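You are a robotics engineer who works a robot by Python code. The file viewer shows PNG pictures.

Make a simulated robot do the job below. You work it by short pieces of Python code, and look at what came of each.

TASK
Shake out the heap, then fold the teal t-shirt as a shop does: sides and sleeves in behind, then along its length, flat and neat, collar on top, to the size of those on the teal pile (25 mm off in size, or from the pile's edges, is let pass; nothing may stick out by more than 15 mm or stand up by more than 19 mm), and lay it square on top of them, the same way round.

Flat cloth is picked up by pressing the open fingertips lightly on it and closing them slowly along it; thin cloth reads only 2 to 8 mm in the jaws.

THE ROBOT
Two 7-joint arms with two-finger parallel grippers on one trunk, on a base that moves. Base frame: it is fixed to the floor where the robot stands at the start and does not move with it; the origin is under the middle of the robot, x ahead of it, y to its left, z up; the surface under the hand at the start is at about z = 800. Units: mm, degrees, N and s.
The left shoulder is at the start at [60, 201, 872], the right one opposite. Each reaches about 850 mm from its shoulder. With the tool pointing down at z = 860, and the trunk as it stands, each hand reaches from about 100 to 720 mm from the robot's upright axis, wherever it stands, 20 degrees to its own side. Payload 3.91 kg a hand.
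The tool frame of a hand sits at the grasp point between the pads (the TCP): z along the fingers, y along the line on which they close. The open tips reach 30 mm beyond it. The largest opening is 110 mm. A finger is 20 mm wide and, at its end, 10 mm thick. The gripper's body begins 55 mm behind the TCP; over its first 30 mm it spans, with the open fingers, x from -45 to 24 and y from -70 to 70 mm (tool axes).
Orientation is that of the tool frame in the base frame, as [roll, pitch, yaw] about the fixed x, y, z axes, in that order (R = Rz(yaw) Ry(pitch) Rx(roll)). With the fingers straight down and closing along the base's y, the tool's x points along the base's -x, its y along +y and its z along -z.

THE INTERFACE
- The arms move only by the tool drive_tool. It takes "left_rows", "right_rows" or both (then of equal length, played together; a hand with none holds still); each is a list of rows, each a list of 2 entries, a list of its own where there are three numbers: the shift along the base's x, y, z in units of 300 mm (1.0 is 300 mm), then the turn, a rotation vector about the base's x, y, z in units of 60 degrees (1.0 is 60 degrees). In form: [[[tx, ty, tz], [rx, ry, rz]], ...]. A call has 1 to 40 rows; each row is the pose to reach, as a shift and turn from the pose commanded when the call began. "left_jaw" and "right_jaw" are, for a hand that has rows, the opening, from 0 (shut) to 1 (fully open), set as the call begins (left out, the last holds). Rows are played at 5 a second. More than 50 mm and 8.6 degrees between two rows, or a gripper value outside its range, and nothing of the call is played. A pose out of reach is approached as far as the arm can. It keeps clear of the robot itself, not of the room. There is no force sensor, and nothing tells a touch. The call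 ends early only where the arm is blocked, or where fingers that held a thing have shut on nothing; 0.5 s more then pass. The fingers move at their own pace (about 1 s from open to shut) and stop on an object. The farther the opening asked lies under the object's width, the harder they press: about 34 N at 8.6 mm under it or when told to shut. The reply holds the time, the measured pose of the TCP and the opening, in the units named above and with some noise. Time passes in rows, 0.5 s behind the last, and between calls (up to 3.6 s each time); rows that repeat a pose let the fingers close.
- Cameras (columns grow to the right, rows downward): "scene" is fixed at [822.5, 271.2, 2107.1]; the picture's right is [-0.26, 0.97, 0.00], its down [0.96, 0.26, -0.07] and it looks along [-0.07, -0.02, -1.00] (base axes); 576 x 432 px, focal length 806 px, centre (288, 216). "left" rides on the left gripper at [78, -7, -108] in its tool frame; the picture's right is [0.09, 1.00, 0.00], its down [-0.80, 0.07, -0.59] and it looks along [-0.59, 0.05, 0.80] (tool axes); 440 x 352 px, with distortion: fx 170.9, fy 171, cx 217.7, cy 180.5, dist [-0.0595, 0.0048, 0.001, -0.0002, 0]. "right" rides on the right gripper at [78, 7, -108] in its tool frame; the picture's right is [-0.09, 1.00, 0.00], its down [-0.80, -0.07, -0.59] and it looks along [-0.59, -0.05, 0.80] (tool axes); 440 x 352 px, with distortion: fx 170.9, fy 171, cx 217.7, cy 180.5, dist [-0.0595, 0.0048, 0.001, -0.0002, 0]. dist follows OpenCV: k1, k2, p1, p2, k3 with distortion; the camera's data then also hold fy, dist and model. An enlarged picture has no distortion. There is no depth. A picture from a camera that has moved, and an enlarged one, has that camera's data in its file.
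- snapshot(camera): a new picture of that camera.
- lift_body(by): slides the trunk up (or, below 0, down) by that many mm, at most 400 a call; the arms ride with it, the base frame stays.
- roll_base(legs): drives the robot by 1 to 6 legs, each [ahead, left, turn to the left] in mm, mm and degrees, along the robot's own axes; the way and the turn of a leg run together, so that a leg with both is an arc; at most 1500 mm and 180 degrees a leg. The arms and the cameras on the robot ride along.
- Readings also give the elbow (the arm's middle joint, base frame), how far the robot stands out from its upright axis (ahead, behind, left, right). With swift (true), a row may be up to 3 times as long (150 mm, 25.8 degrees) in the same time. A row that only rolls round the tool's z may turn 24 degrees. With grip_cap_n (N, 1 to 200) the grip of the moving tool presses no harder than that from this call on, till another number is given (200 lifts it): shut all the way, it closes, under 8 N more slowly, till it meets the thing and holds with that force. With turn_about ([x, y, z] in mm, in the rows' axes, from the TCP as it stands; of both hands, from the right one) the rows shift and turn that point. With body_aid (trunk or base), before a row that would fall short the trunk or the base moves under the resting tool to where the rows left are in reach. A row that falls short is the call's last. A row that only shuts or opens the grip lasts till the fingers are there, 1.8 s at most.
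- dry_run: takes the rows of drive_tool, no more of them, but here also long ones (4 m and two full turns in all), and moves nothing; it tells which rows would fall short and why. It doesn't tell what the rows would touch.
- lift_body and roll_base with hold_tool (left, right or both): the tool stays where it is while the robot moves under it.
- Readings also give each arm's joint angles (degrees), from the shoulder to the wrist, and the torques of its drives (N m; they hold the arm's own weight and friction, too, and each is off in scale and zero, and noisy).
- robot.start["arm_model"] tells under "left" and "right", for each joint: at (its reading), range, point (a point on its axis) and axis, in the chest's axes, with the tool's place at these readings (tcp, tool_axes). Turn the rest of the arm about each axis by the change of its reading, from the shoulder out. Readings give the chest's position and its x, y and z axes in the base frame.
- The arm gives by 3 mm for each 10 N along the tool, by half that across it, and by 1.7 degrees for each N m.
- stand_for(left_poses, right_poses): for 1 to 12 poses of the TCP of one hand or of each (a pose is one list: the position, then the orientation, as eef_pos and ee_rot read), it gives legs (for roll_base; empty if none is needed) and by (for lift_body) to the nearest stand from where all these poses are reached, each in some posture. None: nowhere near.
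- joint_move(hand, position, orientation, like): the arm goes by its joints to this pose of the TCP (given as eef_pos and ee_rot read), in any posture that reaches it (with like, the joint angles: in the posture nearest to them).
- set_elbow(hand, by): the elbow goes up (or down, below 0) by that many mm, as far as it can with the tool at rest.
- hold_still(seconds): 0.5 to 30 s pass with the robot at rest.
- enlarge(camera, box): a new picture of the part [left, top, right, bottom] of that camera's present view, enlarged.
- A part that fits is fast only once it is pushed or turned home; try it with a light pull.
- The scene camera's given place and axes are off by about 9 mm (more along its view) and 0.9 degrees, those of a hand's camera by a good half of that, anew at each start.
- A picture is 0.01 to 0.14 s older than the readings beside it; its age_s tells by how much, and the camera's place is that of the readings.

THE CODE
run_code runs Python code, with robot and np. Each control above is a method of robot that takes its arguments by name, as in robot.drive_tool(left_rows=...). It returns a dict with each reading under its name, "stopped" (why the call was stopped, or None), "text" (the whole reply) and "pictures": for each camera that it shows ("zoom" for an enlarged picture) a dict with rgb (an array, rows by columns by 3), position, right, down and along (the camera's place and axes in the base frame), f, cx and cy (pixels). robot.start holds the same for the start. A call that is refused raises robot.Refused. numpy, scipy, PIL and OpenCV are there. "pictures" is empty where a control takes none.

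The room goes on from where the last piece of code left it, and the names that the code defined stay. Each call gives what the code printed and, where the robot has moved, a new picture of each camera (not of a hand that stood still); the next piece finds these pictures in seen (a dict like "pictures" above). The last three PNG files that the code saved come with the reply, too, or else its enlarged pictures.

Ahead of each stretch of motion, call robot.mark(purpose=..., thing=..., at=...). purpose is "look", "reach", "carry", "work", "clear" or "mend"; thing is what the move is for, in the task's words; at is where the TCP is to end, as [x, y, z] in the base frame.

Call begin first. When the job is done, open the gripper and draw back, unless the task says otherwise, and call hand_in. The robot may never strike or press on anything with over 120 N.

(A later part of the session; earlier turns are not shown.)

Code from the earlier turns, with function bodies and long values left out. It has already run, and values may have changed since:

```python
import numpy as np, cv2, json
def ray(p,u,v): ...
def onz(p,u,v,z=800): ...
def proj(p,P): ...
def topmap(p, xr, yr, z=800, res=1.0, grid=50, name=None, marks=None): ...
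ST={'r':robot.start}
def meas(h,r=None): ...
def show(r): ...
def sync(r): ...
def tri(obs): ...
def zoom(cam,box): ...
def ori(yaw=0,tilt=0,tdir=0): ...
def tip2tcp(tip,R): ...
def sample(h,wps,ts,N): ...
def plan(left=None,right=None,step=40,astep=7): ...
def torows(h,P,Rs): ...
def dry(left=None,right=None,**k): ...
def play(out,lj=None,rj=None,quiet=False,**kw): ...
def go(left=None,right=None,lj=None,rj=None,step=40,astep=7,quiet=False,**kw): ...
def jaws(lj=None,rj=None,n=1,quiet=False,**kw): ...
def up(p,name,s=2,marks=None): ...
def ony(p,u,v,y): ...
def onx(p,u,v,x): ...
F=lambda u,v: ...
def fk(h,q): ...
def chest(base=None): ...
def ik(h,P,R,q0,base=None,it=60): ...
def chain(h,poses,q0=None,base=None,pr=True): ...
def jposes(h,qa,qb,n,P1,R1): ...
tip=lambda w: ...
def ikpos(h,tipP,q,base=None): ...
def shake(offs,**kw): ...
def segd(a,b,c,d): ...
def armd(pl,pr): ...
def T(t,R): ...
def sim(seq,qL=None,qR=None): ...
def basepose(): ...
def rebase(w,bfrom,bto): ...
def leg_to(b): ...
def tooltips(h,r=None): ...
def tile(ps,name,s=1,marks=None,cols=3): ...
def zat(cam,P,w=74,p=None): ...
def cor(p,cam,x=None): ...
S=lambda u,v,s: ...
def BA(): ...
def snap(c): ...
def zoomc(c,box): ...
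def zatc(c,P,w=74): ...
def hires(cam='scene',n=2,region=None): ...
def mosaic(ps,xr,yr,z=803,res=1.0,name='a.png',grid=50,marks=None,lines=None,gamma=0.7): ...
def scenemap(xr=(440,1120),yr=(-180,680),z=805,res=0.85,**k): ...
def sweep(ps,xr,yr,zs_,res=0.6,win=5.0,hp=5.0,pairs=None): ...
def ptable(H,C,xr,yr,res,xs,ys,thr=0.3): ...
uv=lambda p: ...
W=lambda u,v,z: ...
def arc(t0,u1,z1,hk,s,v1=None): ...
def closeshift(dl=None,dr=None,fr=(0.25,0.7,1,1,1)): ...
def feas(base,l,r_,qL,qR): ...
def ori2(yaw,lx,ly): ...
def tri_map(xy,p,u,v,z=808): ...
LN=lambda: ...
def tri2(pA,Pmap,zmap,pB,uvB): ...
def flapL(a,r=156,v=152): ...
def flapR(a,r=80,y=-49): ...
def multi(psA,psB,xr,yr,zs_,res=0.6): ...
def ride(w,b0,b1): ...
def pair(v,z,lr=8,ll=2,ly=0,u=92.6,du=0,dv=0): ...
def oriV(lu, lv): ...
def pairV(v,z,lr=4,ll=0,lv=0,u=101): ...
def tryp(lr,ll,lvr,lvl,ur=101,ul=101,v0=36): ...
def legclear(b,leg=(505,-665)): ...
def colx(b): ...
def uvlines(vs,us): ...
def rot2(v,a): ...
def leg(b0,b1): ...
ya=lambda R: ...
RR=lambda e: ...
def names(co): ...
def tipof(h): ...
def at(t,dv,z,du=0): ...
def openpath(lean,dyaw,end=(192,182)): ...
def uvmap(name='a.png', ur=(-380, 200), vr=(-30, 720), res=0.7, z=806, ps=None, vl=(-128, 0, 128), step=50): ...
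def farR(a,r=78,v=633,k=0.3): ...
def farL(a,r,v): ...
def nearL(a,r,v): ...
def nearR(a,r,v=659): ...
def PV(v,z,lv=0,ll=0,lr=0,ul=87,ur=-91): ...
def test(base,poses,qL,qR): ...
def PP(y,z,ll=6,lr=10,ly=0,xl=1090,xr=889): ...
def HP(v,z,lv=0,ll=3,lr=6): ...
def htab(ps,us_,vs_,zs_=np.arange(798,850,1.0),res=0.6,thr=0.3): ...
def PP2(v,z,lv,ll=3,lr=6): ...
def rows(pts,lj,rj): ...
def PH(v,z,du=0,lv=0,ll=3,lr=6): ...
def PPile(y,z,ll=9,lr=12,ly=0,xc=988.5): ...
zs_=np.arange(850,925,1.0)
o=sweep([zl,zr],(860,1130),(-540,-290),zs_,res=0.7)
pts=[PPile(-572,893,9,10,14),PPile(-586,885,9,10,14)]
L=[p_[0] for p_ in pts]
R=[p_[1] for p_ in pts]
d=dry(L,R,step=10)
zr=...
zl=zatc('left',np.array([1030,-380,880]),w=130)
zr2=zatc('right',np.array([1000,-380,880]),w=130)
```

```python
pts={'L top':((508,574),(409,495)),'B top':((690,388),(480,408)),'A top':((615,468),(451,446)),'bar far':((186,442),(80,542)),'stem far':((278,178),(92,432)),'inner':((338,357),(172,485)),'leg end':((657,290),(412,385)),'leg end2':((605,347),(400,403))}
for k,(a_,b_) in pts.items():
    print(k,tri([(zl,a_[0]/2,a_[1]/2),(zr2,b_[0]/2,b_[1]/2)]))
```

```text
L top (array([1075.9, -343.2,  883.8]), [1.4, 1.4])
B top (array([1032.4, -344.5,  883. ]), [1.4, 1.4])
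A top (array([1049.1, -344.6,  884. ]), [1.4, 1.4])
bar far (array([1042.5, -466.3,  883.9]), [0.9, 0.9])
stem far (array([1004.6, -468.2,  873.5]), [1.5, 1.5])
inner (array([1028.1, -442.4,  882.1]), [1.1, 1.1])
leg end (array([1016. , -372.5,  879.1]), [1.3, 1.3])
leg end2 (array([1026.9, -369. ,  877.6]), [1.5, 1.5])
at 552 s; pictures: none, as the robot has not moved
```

```python
p0=[PPile(-588,880,9,10,10)]
pts=[PPile(-590,880,9,10,8),PPile(-595,879,9,10,5),PPile(-601,878,9,10,2),PPile(-614,877,9,10,0),PPile(-630,876,9,10,0),PPile(-648,875,9,10,0),PPile(-666,873,9,10,0),PPile(-684,873,9,10,0),PPile(-694,890,9,10,-2),PPile(-685,925,9,10,-2),PPile(-660,965,9,10,0)]
L=[p_[0] for p_ in pts]; R=[p_[1] for p_ in pts]
print(test(tuple(basepose()),p0+pts,np.array(ST['r']['left_joint angles']),np.array(ST['r']['right_joint angles']))[:4])
d=dry([p0[0][0]]+L,[p0[0][1]]+R,step=18)
if 'every row' in d['text']:
    r=go([p0[0][0]],[p0[0][1]],step=10,quiet=True)
    robot.mark(purpose='clear',thing='folded teal t-shirt',at=L[-1][0].tolist())
    r=go(L,R,lj=0.28,rj=0.28,step=18)
    pl=snap('left'); up(pl,'l.png',2); pr=snap('right'); up(pr,'r.png',2)
    _=mosaic([pr],(780,1180),(-740,-260),z=874,res=0.55,name='p.png')
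```

```text
(0, 142, 27, 43)
13 rows: every row is in reach
t 555.9 stopped None base [374.0, -369.4, -48.8] chest z 1134.8 out [740.0, 290.0, 390.0, 300.0]
  left [1081.6, -660.3, 995.5] [180.0, 8.9, 180.0] w 31.0 q [12.9, 63.0, 15.2, 37.7, -41.1, 73.9, 50.5] tq [-6.55, -19.79, 1.8, -5.03, -0.04, -0.11, 0.0] elb [845.0, -427.0, 1256.0] err [-0.5 -0.3  0.9]
  right [884.4, -660.1, 994.6] [-180.0, 9.7, 179.7] w 30.4 q [-46.2, 76.1, -22.0, 45.5, 8.4, 62.9, -13.9] tq [-5.03, -18.96, -0.22, -6.92, -0.02, -0.18, 0.08] elb [557.0, -590.0, 1292.0] err [-0.6 -0.1  0.1]
at 556 s; pictures: scene, right, left, l.png, r.png, p.png
```

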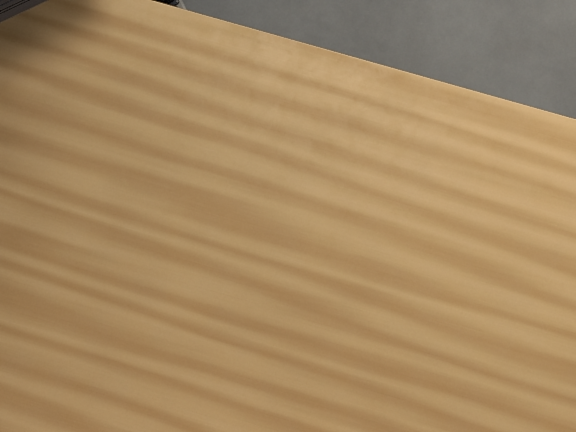

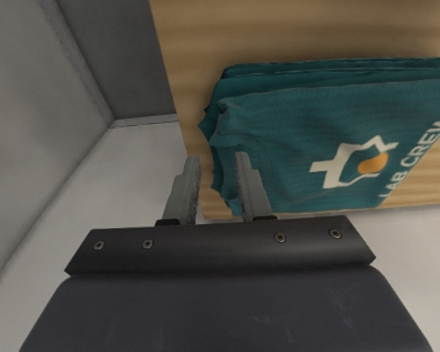

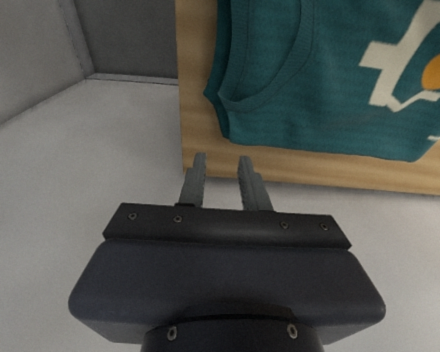

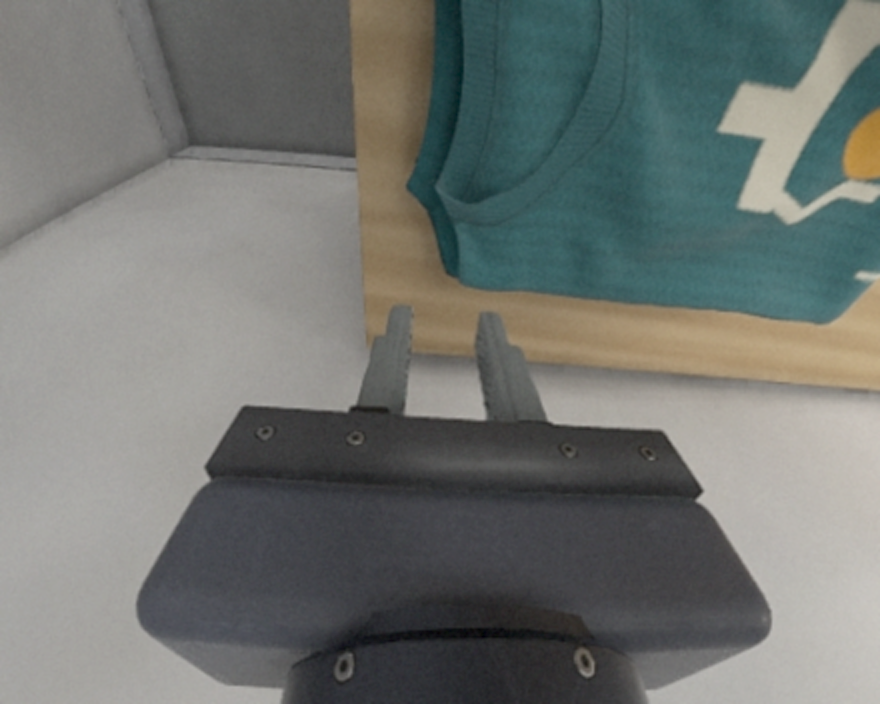

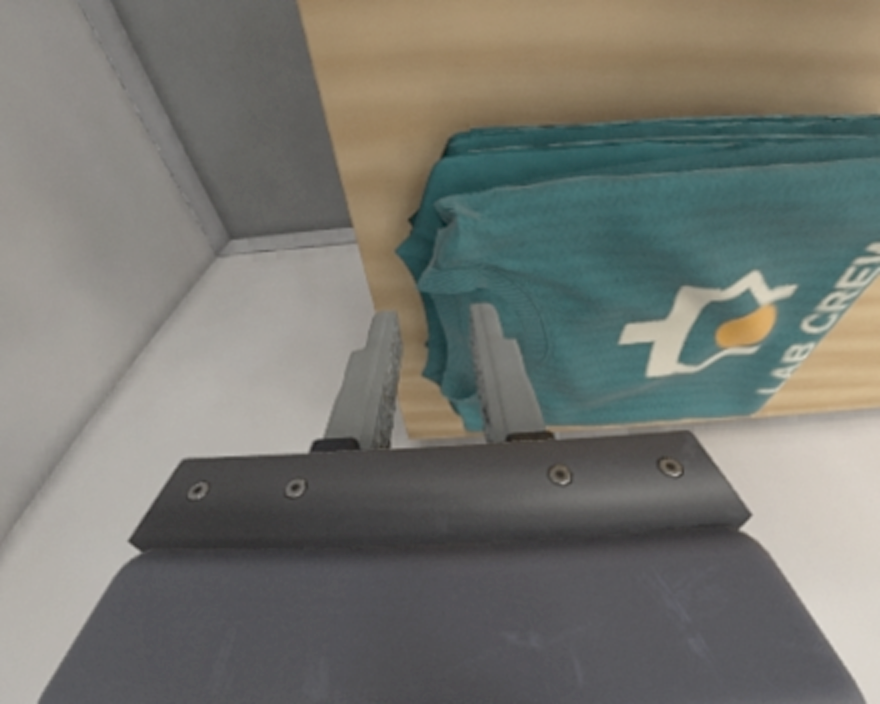

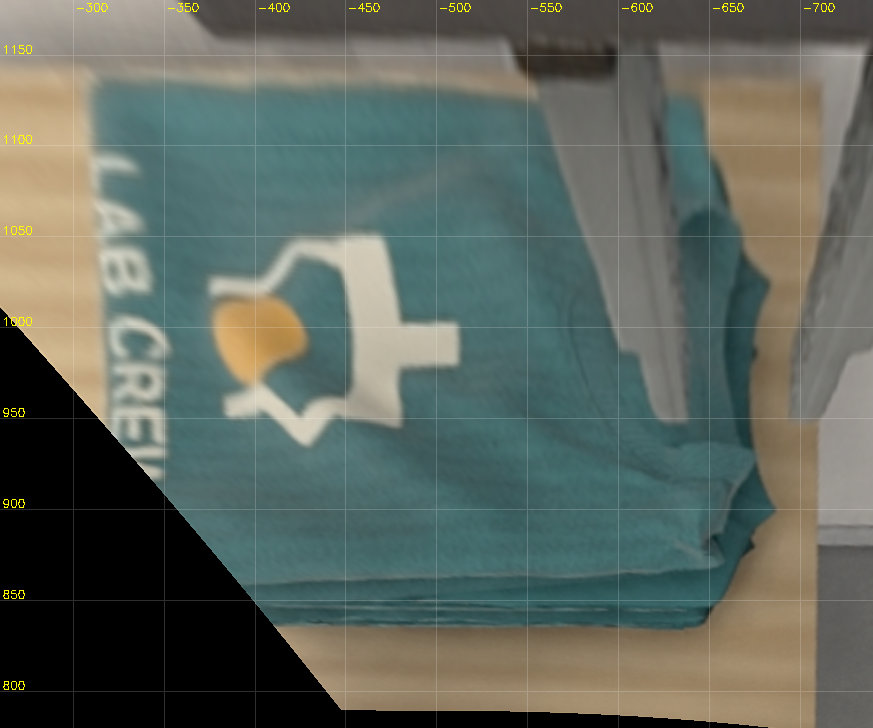

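```python
A_r=hires('right',2); A_l=hires('left',2)
z1=zatc('right',np.array([895,-645,872]),w=90); up(z1,'z1.png',2)
z2=zatc('left',np.array([1085,-640,872]),w=110); up(z2,'z2.png',2)
z3=zatc('right',np.array([980,-440,878]),w=130); up(z3,'z3.png',2)
```

```text
at 556 s; pictures: z1.png, z2.png, z3.png
```

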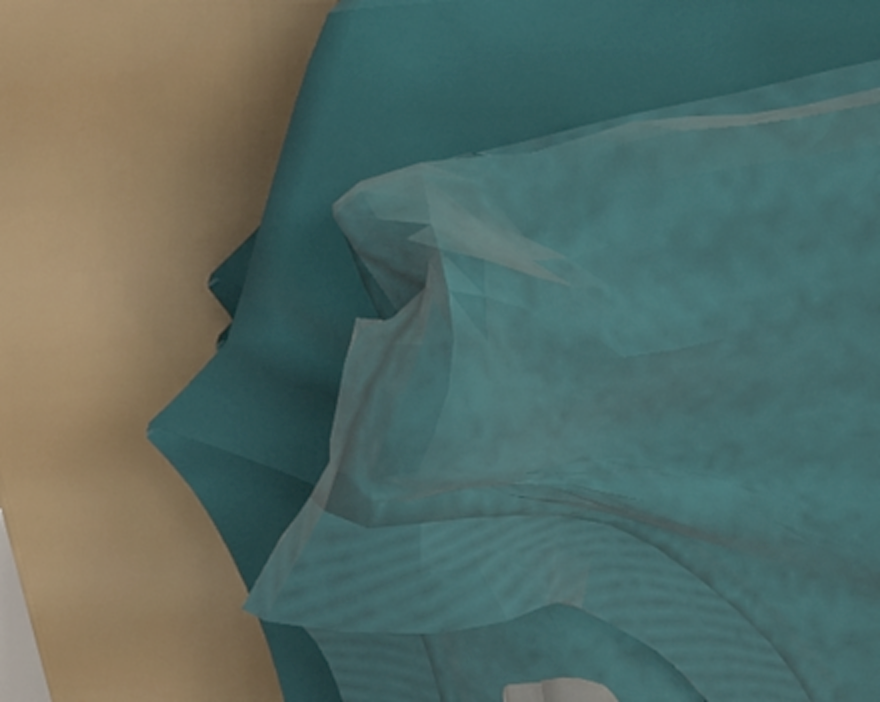

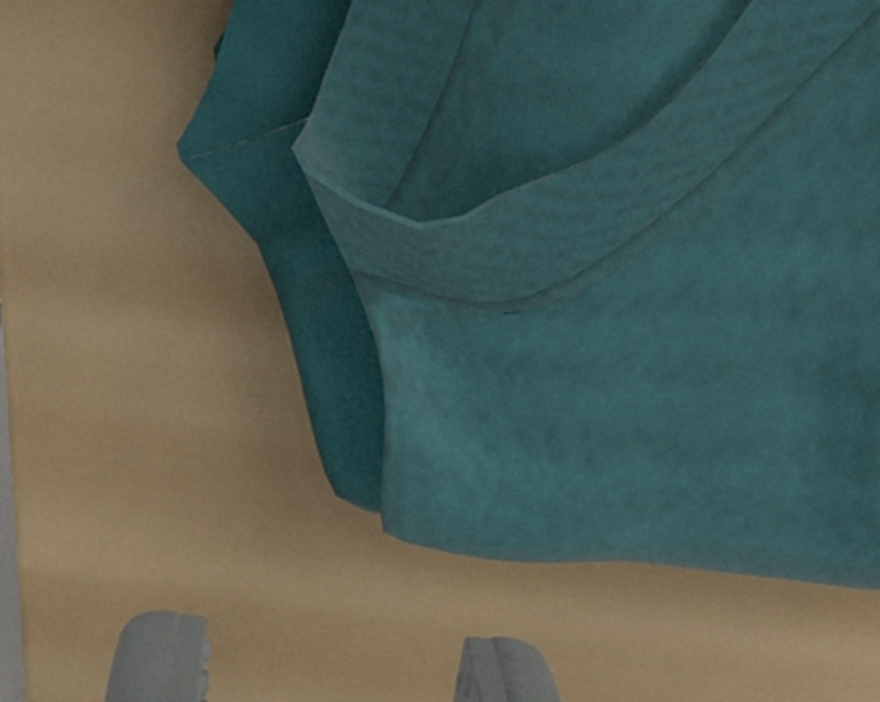

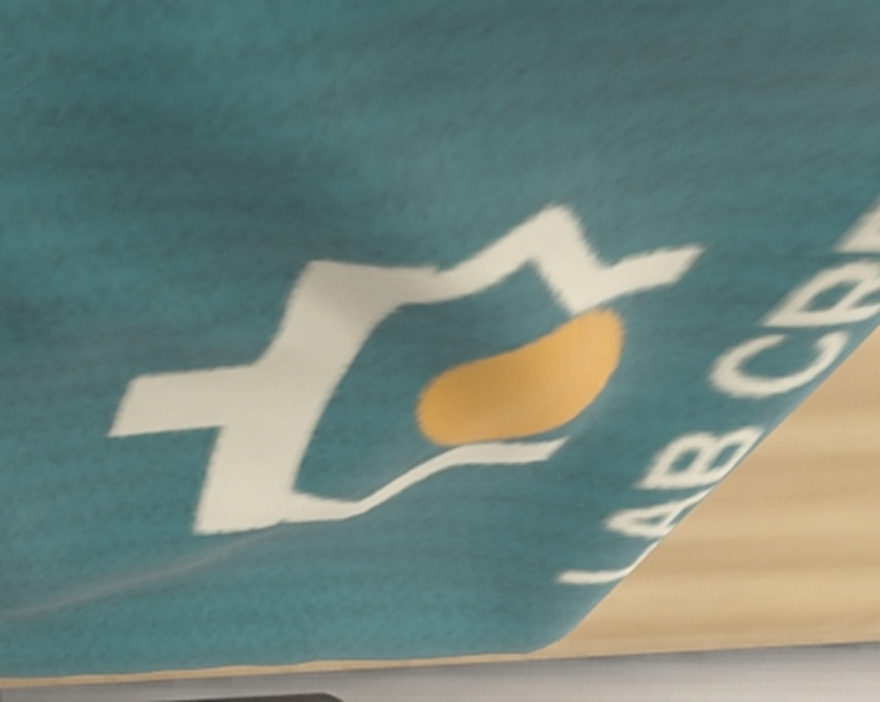

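```python
pts=[PPile(-590,985,8,10,0,xc=988.5)]
L=[p_[0] for p_ in pts]; R=[p_[1] for p_ in pts]
robot.mark(purpose='look',thing='folded teal t-shirt',at=L[-1][0].tolist())
r=go(L,R,step=30,quiet=True)
B_r=hires('right',2); B_l=hires('left',2)
zs_=np.arange(845,915,1.0)
xr=(840,1140); yr=(-700,-300)
o1=multi(A_r,B_r,xr,yr,zs_,res=0.7); o2=multi(A_l,B_l,xr,yr,zs_,res=0.7)
print('right'); ptable(o1[0],o1[1],xr,yr,0.7,np.arange(1120,855,-15),np.arange(-320,-690,-15))
print('left'); ptable(o2[0],o2[1],xr,yr,0.7,np.arange(1120,940,-15),np.arange(-320,-690,-15))
```

```text
right
x\y   -320  -335  -350  -365  -380  -395  -410  -425  -440  -455  -470  -485  -500  -515  -530  -545  -560  -575  -590  -605  -620  -635  -650  -665  -680
1120   866   881   883   882   881   881   881   881   880   880   880   882     .     .     .   850   865   882   881   886   860   879   875     .     .
1105   882   887   889   889   886   888   888   888   887   887   887   886     .     .     .   862     .   891   889   894   869   877   881     .     .
1090   885   888   887   885   883   881   884   882   881   880   882   886   877     .     .     .     .   899   897   893     .   885   868   845     .
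1075   870   888   888   887   882   879   876   878   876   877   879   879   880     .     .     .     .     .     .     .     .   892   877   914     .
1060     .   889   889   894   880   879   877   871   874   876   879   883   885     .   847     .     .   893     .   872     .   875     .     .     .
1045   869   888   889   889   892   880   877   877   878   880   880   883   883   848   845     .     .   893   845   879     .     .   845     .     .
1030   886     .   891   895   906   873   875   880   884   885   884   885   882   883   861     .   895   881   851   891     .     .     .   879     .
1015   894   871   884   871   877   877   885     .   868   868   881   854   862     .   874   875     .     .   863   881     .     .   848     .     .
1000   908   884   884   880   881   883   877   880   877   877   878   873   871   873   886   889   898     .   876   893     .     .   866     .     .
 985   881   885   885   882   879   881   883   882   881   877   879   874   876   876   876   901   905   877   881   886     .     .   881   883   845
 970   880   883   885   883   877   880   885   886   884   878   878   878   879   878   878   914   854   876   876   880   855     .     .   853   845
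 955   881   883   886   885   877   878   881   886   887   884   879   879   879   881   882   880   872   875     .   881   865   913   866   895   909
 940   894   885   887   885   879   879   880   881   886   888   883   881   881   880   880   882   880   876     .   845   875   847   914     .   914
 925     .   885   887   885   881   879   878   880   883   886   888   889   887   879   878   878   879   879   864   873   879   882   914   909   914
 910     .     .   886   887   884   883   881   879   880   881   882   886   888   887   881   878   877   892   888   888   887   890   886   914   914
 895     .     .     .   860   873   888   888   887   883   883   883   884   885   886   885   879   877   876     .   876   878   885   885   914   910
 880     .     .     .   857   869   888   891   889   888   888   887   886   886   885   884   881   878   845   848   877   878   884   883     .   873
 865     .     .   845   845   846   859   864   866   862   866   863   865   868   859   859   857   855   879   871   864   865   865     .     .     .
left
x\y   -320  -335  -350  -365  -380  -395  -410  -425  -440  -455  -470  -485  -500  -515  -530  -545  -560  -575  -590  -605  -620  -635  -650  -665  -680
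1120   879   877   879   879   878   881   877   879   877   877   877   877   876   876   877   872   872   873   897   876   876   873   898   895   894
1105   880   885   888   894   901   885   899   901   899   899   886   885   885   884   883   883   879   877   914   859   877   879   874   859   845
1090   861   884   887   883   879   859   878   912   877   877   878   882   877   878   879   882   880   877     .   876   876   875   878   874   866
1075   888   883   884   886   879   855   874   873   872   874   874   875   877   880   880   880   880   876   901   874   874   874   876   883   845
1060   863   873   885   892   876   875   873   871   872   874   877   879   881   884   884   883   878   875   875   875   875   872   874   869   846
1045     .   845   884   885   874   874   871   873   877   877   878   881   882   883   884   883   879   875   877   874   875   870   861   857     .
1030     .     .   854   846   858   872   873   875   878   879   878   878   877   877   880   883   883   876   874   875   876   872   862   857     .
1015     .     .     .   845   861   874   875   877   879   876   875   874   874   874   877   880   883   878   876   876   876   869   863   882   875
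1000     .     .     .   845   861   876     .   877   878   874   875   873   870   872   873   874   879   879   878   862   875   870   863   879   865
 985     .     .     .   845     .     .     .   873   878   874   876   857   873   873   873   874   875   876   877   914   873   872   866   871   860
 970     .     .     .     .     .     .     .     .   864   875   876   876   877   875   875   875   874   873   875   875   876   870   867   859   855
 955     .     .     .     .     .     .     .     .     .   871   876   876   875   879   878   878   875   873   874   860   851   850   861   858   855
at 557 s; pictures: scene, right, left, 1437_zoom.png, 1438_zoom.png, 1439_zoom.png
```

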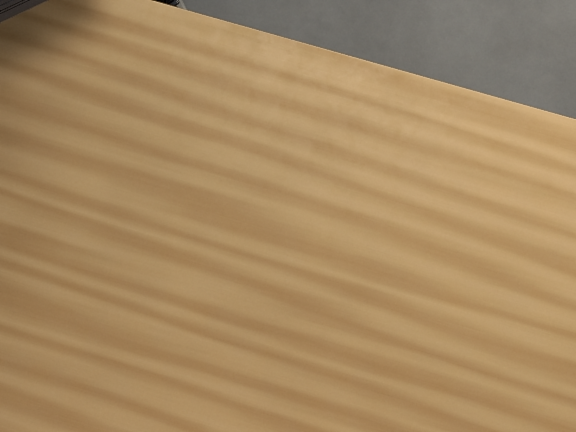

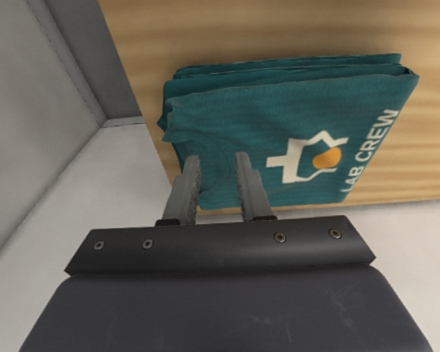

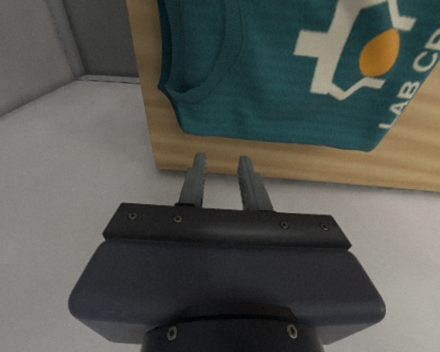

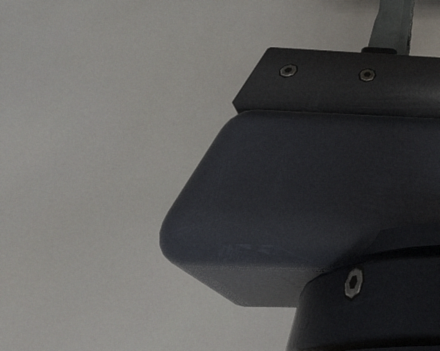

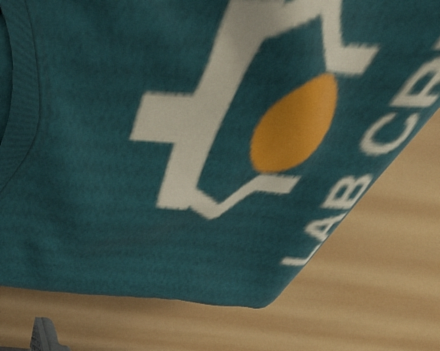

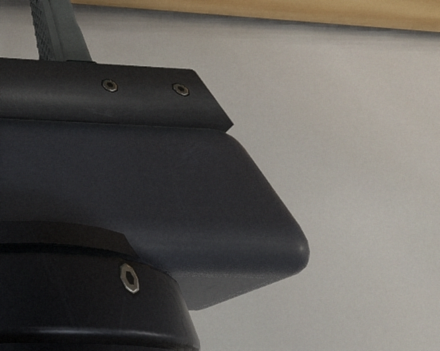

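```python
_=mosaic(B_r,(800,1180),(-720,-280),z=876,res=0.5,name='pr.png')
_=mosaic(B_l,(900,1180),(-720,-280),z=876,res=0.5,name='pl.png')
z1=zatc('right',np.array([880,-370,865]),w=120); up(z1,'z1.png',2)
```

```text
at 557 s; pictures: pr.png, pl.png, z1.png
```

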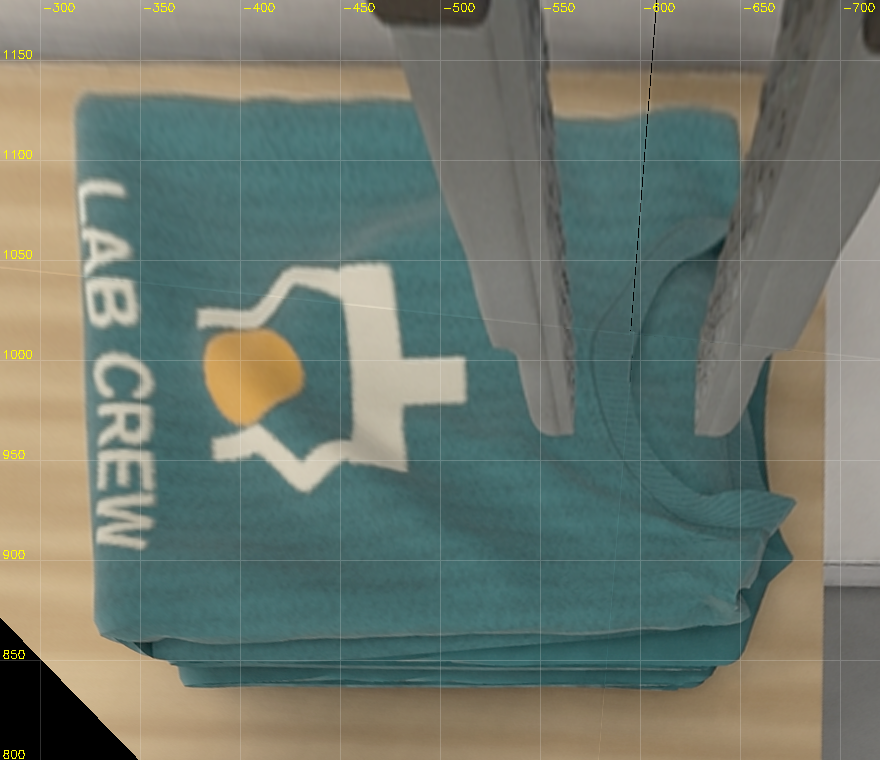

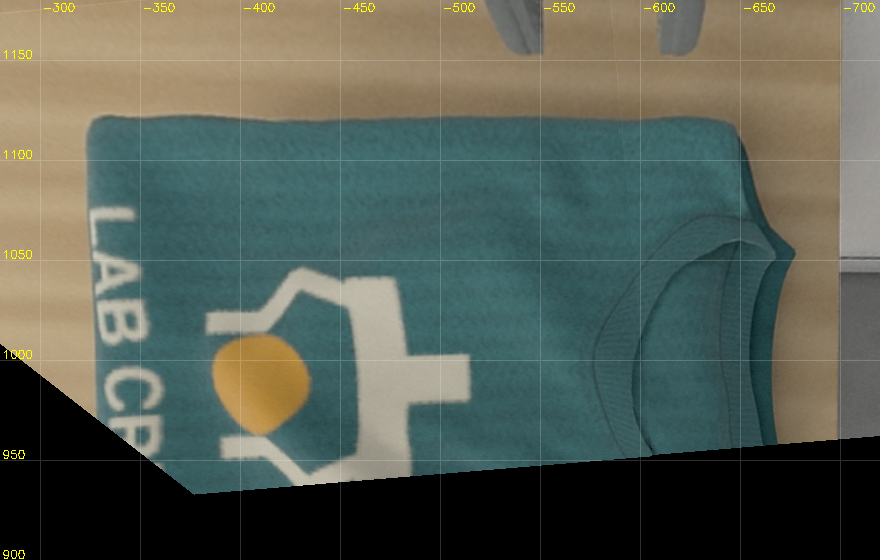

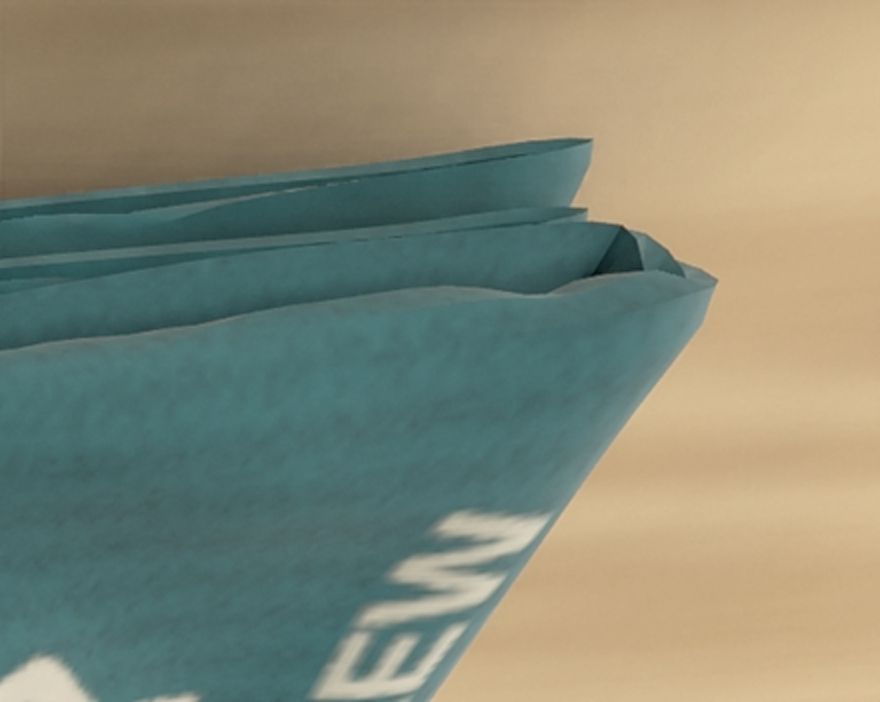

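```python
_=mosaic(A_r,(840,970),(-710,-590),z=876,res=0.17,name='a.png',grid=10)
_=mosaic(B_r,(840,970),(-710,-590),z=876,res=0.17,name='b.png',grid=10)
print(A_r[0]['position'],B_r[0]['position'],A_l[0]['position'],B_l[0]['position'])
```

```text
[ 789.44258101 -653.53075178 1078.96839241] [ 790.03801794 -583.34357333 1098.57111291] [ 980.89942642 -672.18328038 1094.20160734] [ 982.44053266 -601.77418679 1115.29345473]
at 557 s; pictures: a.png, b.png
```

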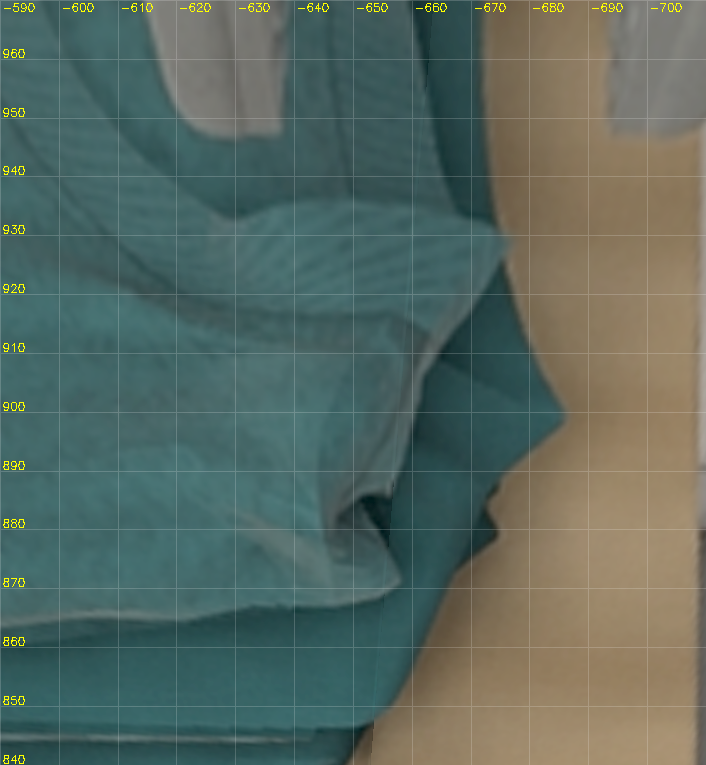

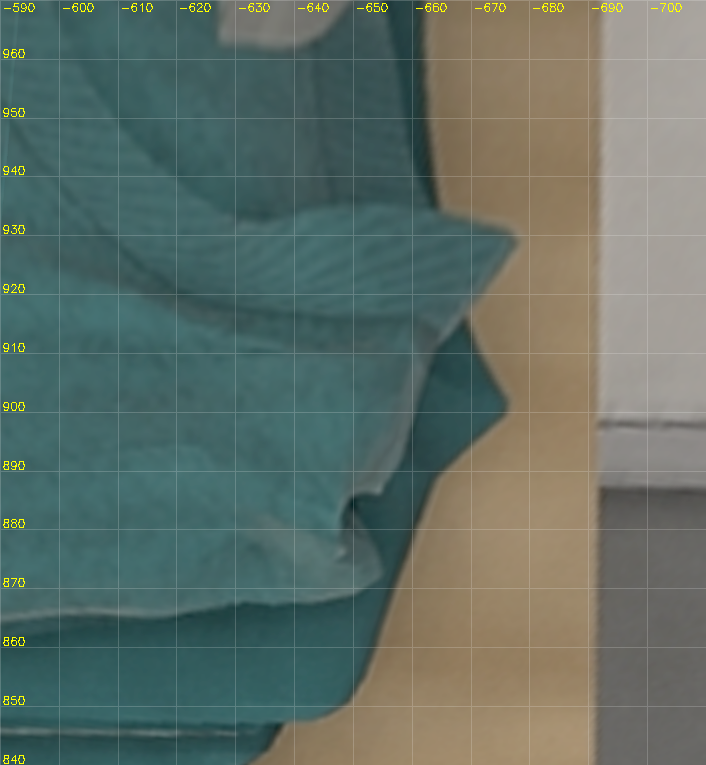

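```python
L=[T(np.array([985,-470,1030.]),ori2(-10,8,0)),T(np.array([800,-380,1050.]),ori2(-20,8,0))]
R=[T(np.array([770,-560,1020.]),ori2(-10,10,0)),T(np.array([620,-600,1030.]),ori2(-20,10,0))]
print(test(tuple(basepose()),list(zip(L,R)),np.array(ST['r']['left_joint angles']),np.array(ST['r']['right_joint angles']))[:4])
d=dry(L,R,step=40)
if 'every row' in d['text']:
    robot.mark(purpose='clear',thing='folded teal t-shirt',at=L[-1][0].tolist())
    r=go(L,R,lj=1,rj=1,step=40)
    zl=zatc('left',np.array([988,-500,860]),w=230); up(zl,'l.png',2)
    zr=zatc('right',np.array([930,-500,850]),w=230); up(zr,'r.png',2)
```

```text
(0, 232, 92, 84)
10 rows: every row is in reach
t 559.5 stopped None base [374.0, -369.5, -48.8] chest z 1135.1 out [380.0, 290.0, 380.0, 290.0]
  left [794.9, -379.3, 1080.3] [177.3, 7.7, 159.7] w 109.6 q [35.4, -11.3, 23.6, 131.7, -26.1, 50.2, 31.5] tq [-1.27, -4.7, 1.18, -5.25, 0.03, -0.05, -0.05] elb [588.0, -190.0, 1460.0] err [-0.9  0.7  0.6]
  right [613.5, -599.8, 1059.7] [176.4, 9.5, 159.8] w 109.9 q [-70.9, 31.4, -34.3, 116.3, 5.4, 39.9, 5.9] tq [-1.64, -6.64, 0.14, -6.07, -0.04, -0.12, 0.07] elb [342.0, -552.0, 1463.0] err [-1.3  0.2  0.2]
at 559 s; pictures: scene, right, left, l.png, r.png
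```

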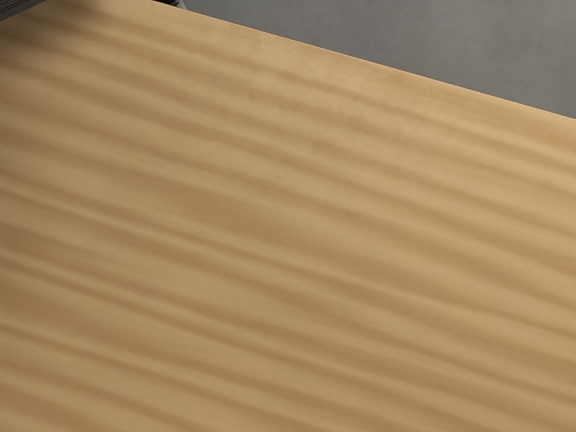

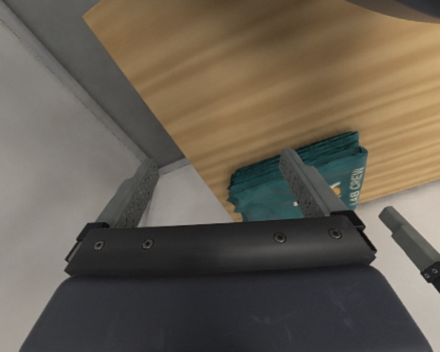

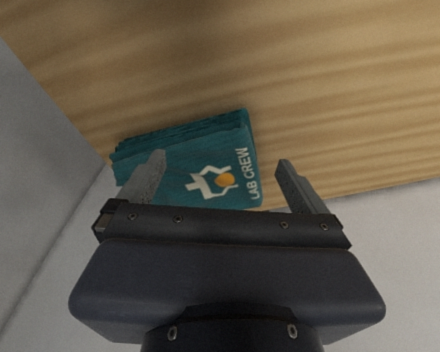

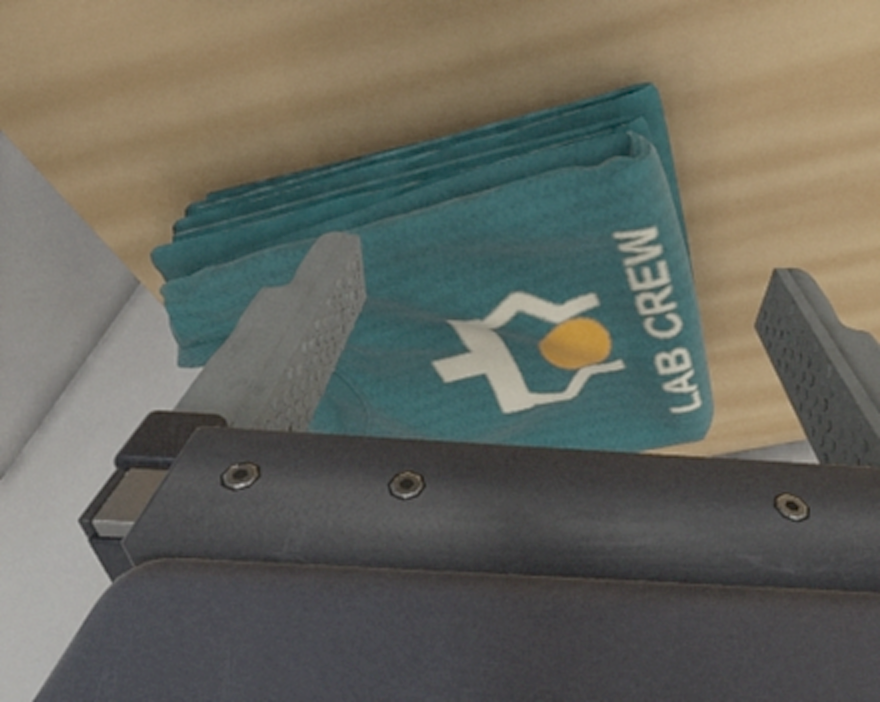

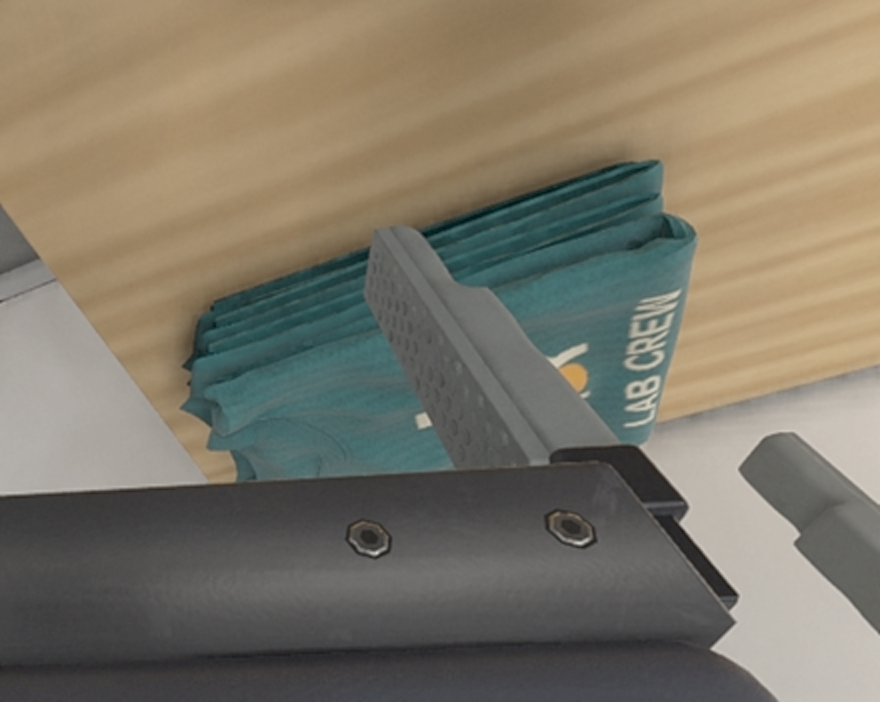

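```python
zl=zatc('left',np.array([865,-350,855]),w=50); up(zl,'l.png',2)
zr=zatc('right',np.array([865,-350,855]),w=50); up(zr,'r.png',2)
_=mosaic(hires('left',2),(800,1180),(-720,-280),z=878,res=0.5,name='pl.png')
```

```text
at 559 s; pictures: l.png, r.png, pl.png
```

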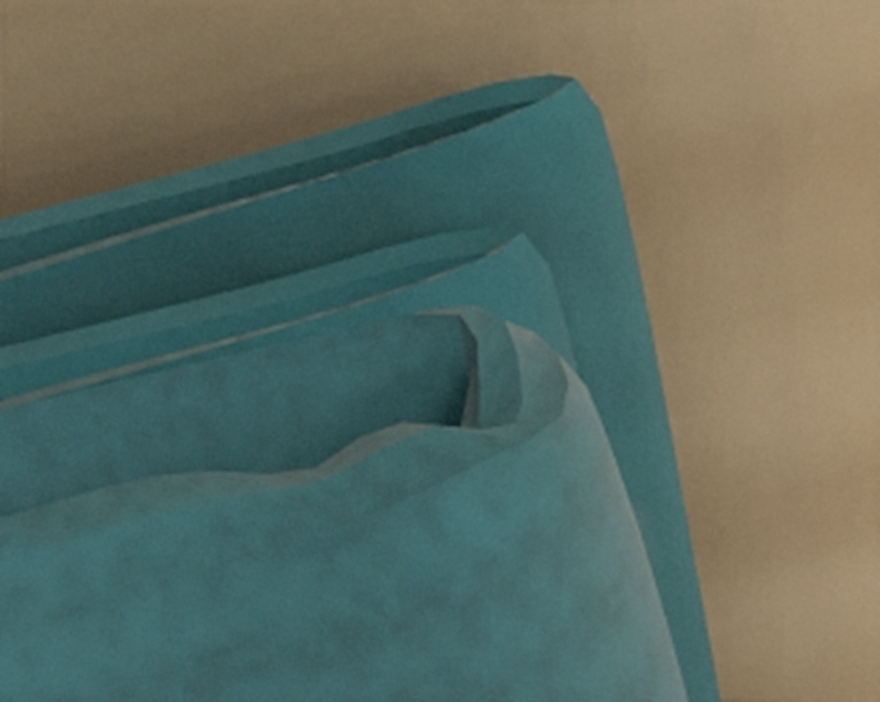

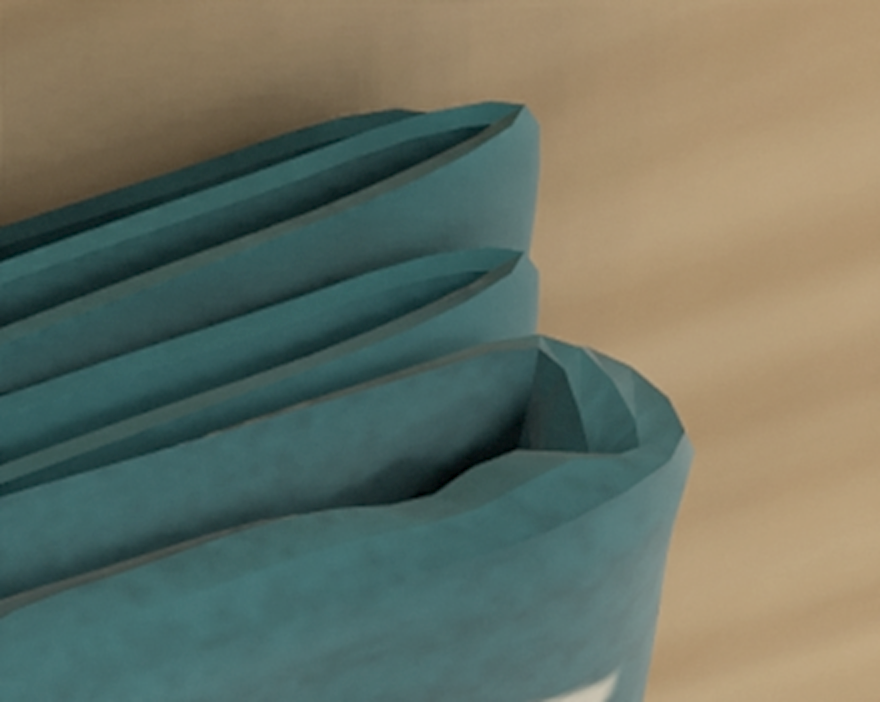

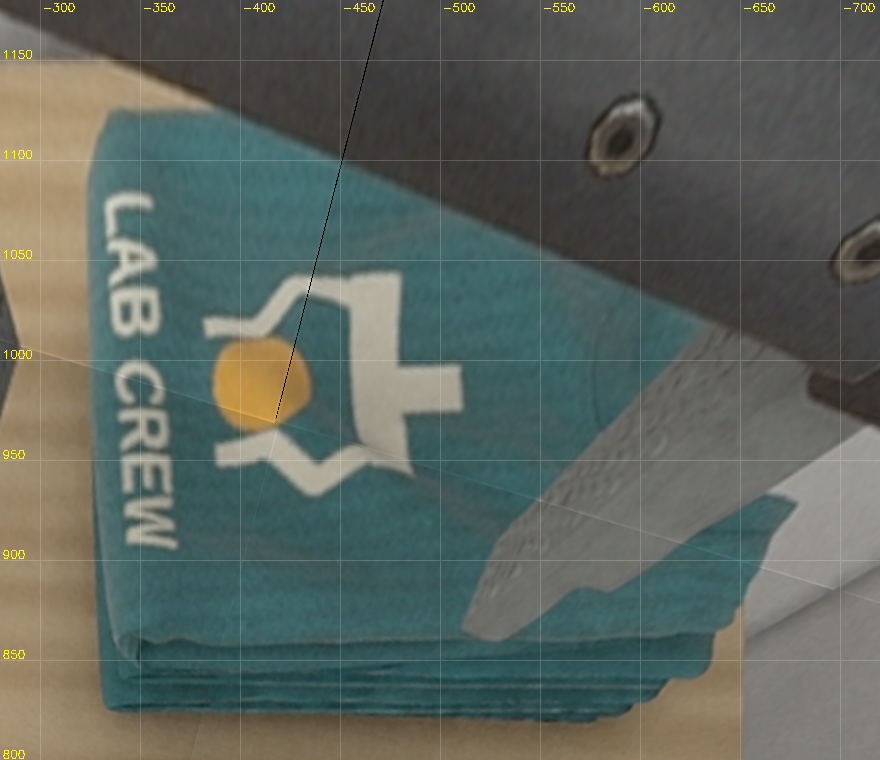

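```python
for k,(a_,b_) in {'top pile':((524,234),(522,252)),'2nd':((577,80),(524,105)),'mine outer':((566,378),(683,435)),'mine low':((462,315),(538,338)),'mine crest':((400,423),(515,452))}.items():
    print(k,tri([(zl,a_[0]/2,a_[1]/2),(zr,b_[0]/2,b_[1]/2)]))
```

```text
top pile (array([ 854.2, -338.2,  850. ]), [0.3, 0.3])
2nd (array([ 846.3, -327.6,  830.6]), [0.5, 0.5])
mine outer (array([ 855.2, -340.2,  887.3]), [1.8, 1.8])
mine low (array([ 852.7, -347.3,  867.7]), [0.8, 0.8])
mine crest (array([ 857.1, -357.1,  881.1]), [0.1, 0.1])
at 559 s; pictures: none, as the robot has not moved
```

Request:
hand_in()

```text
Handed in.
```

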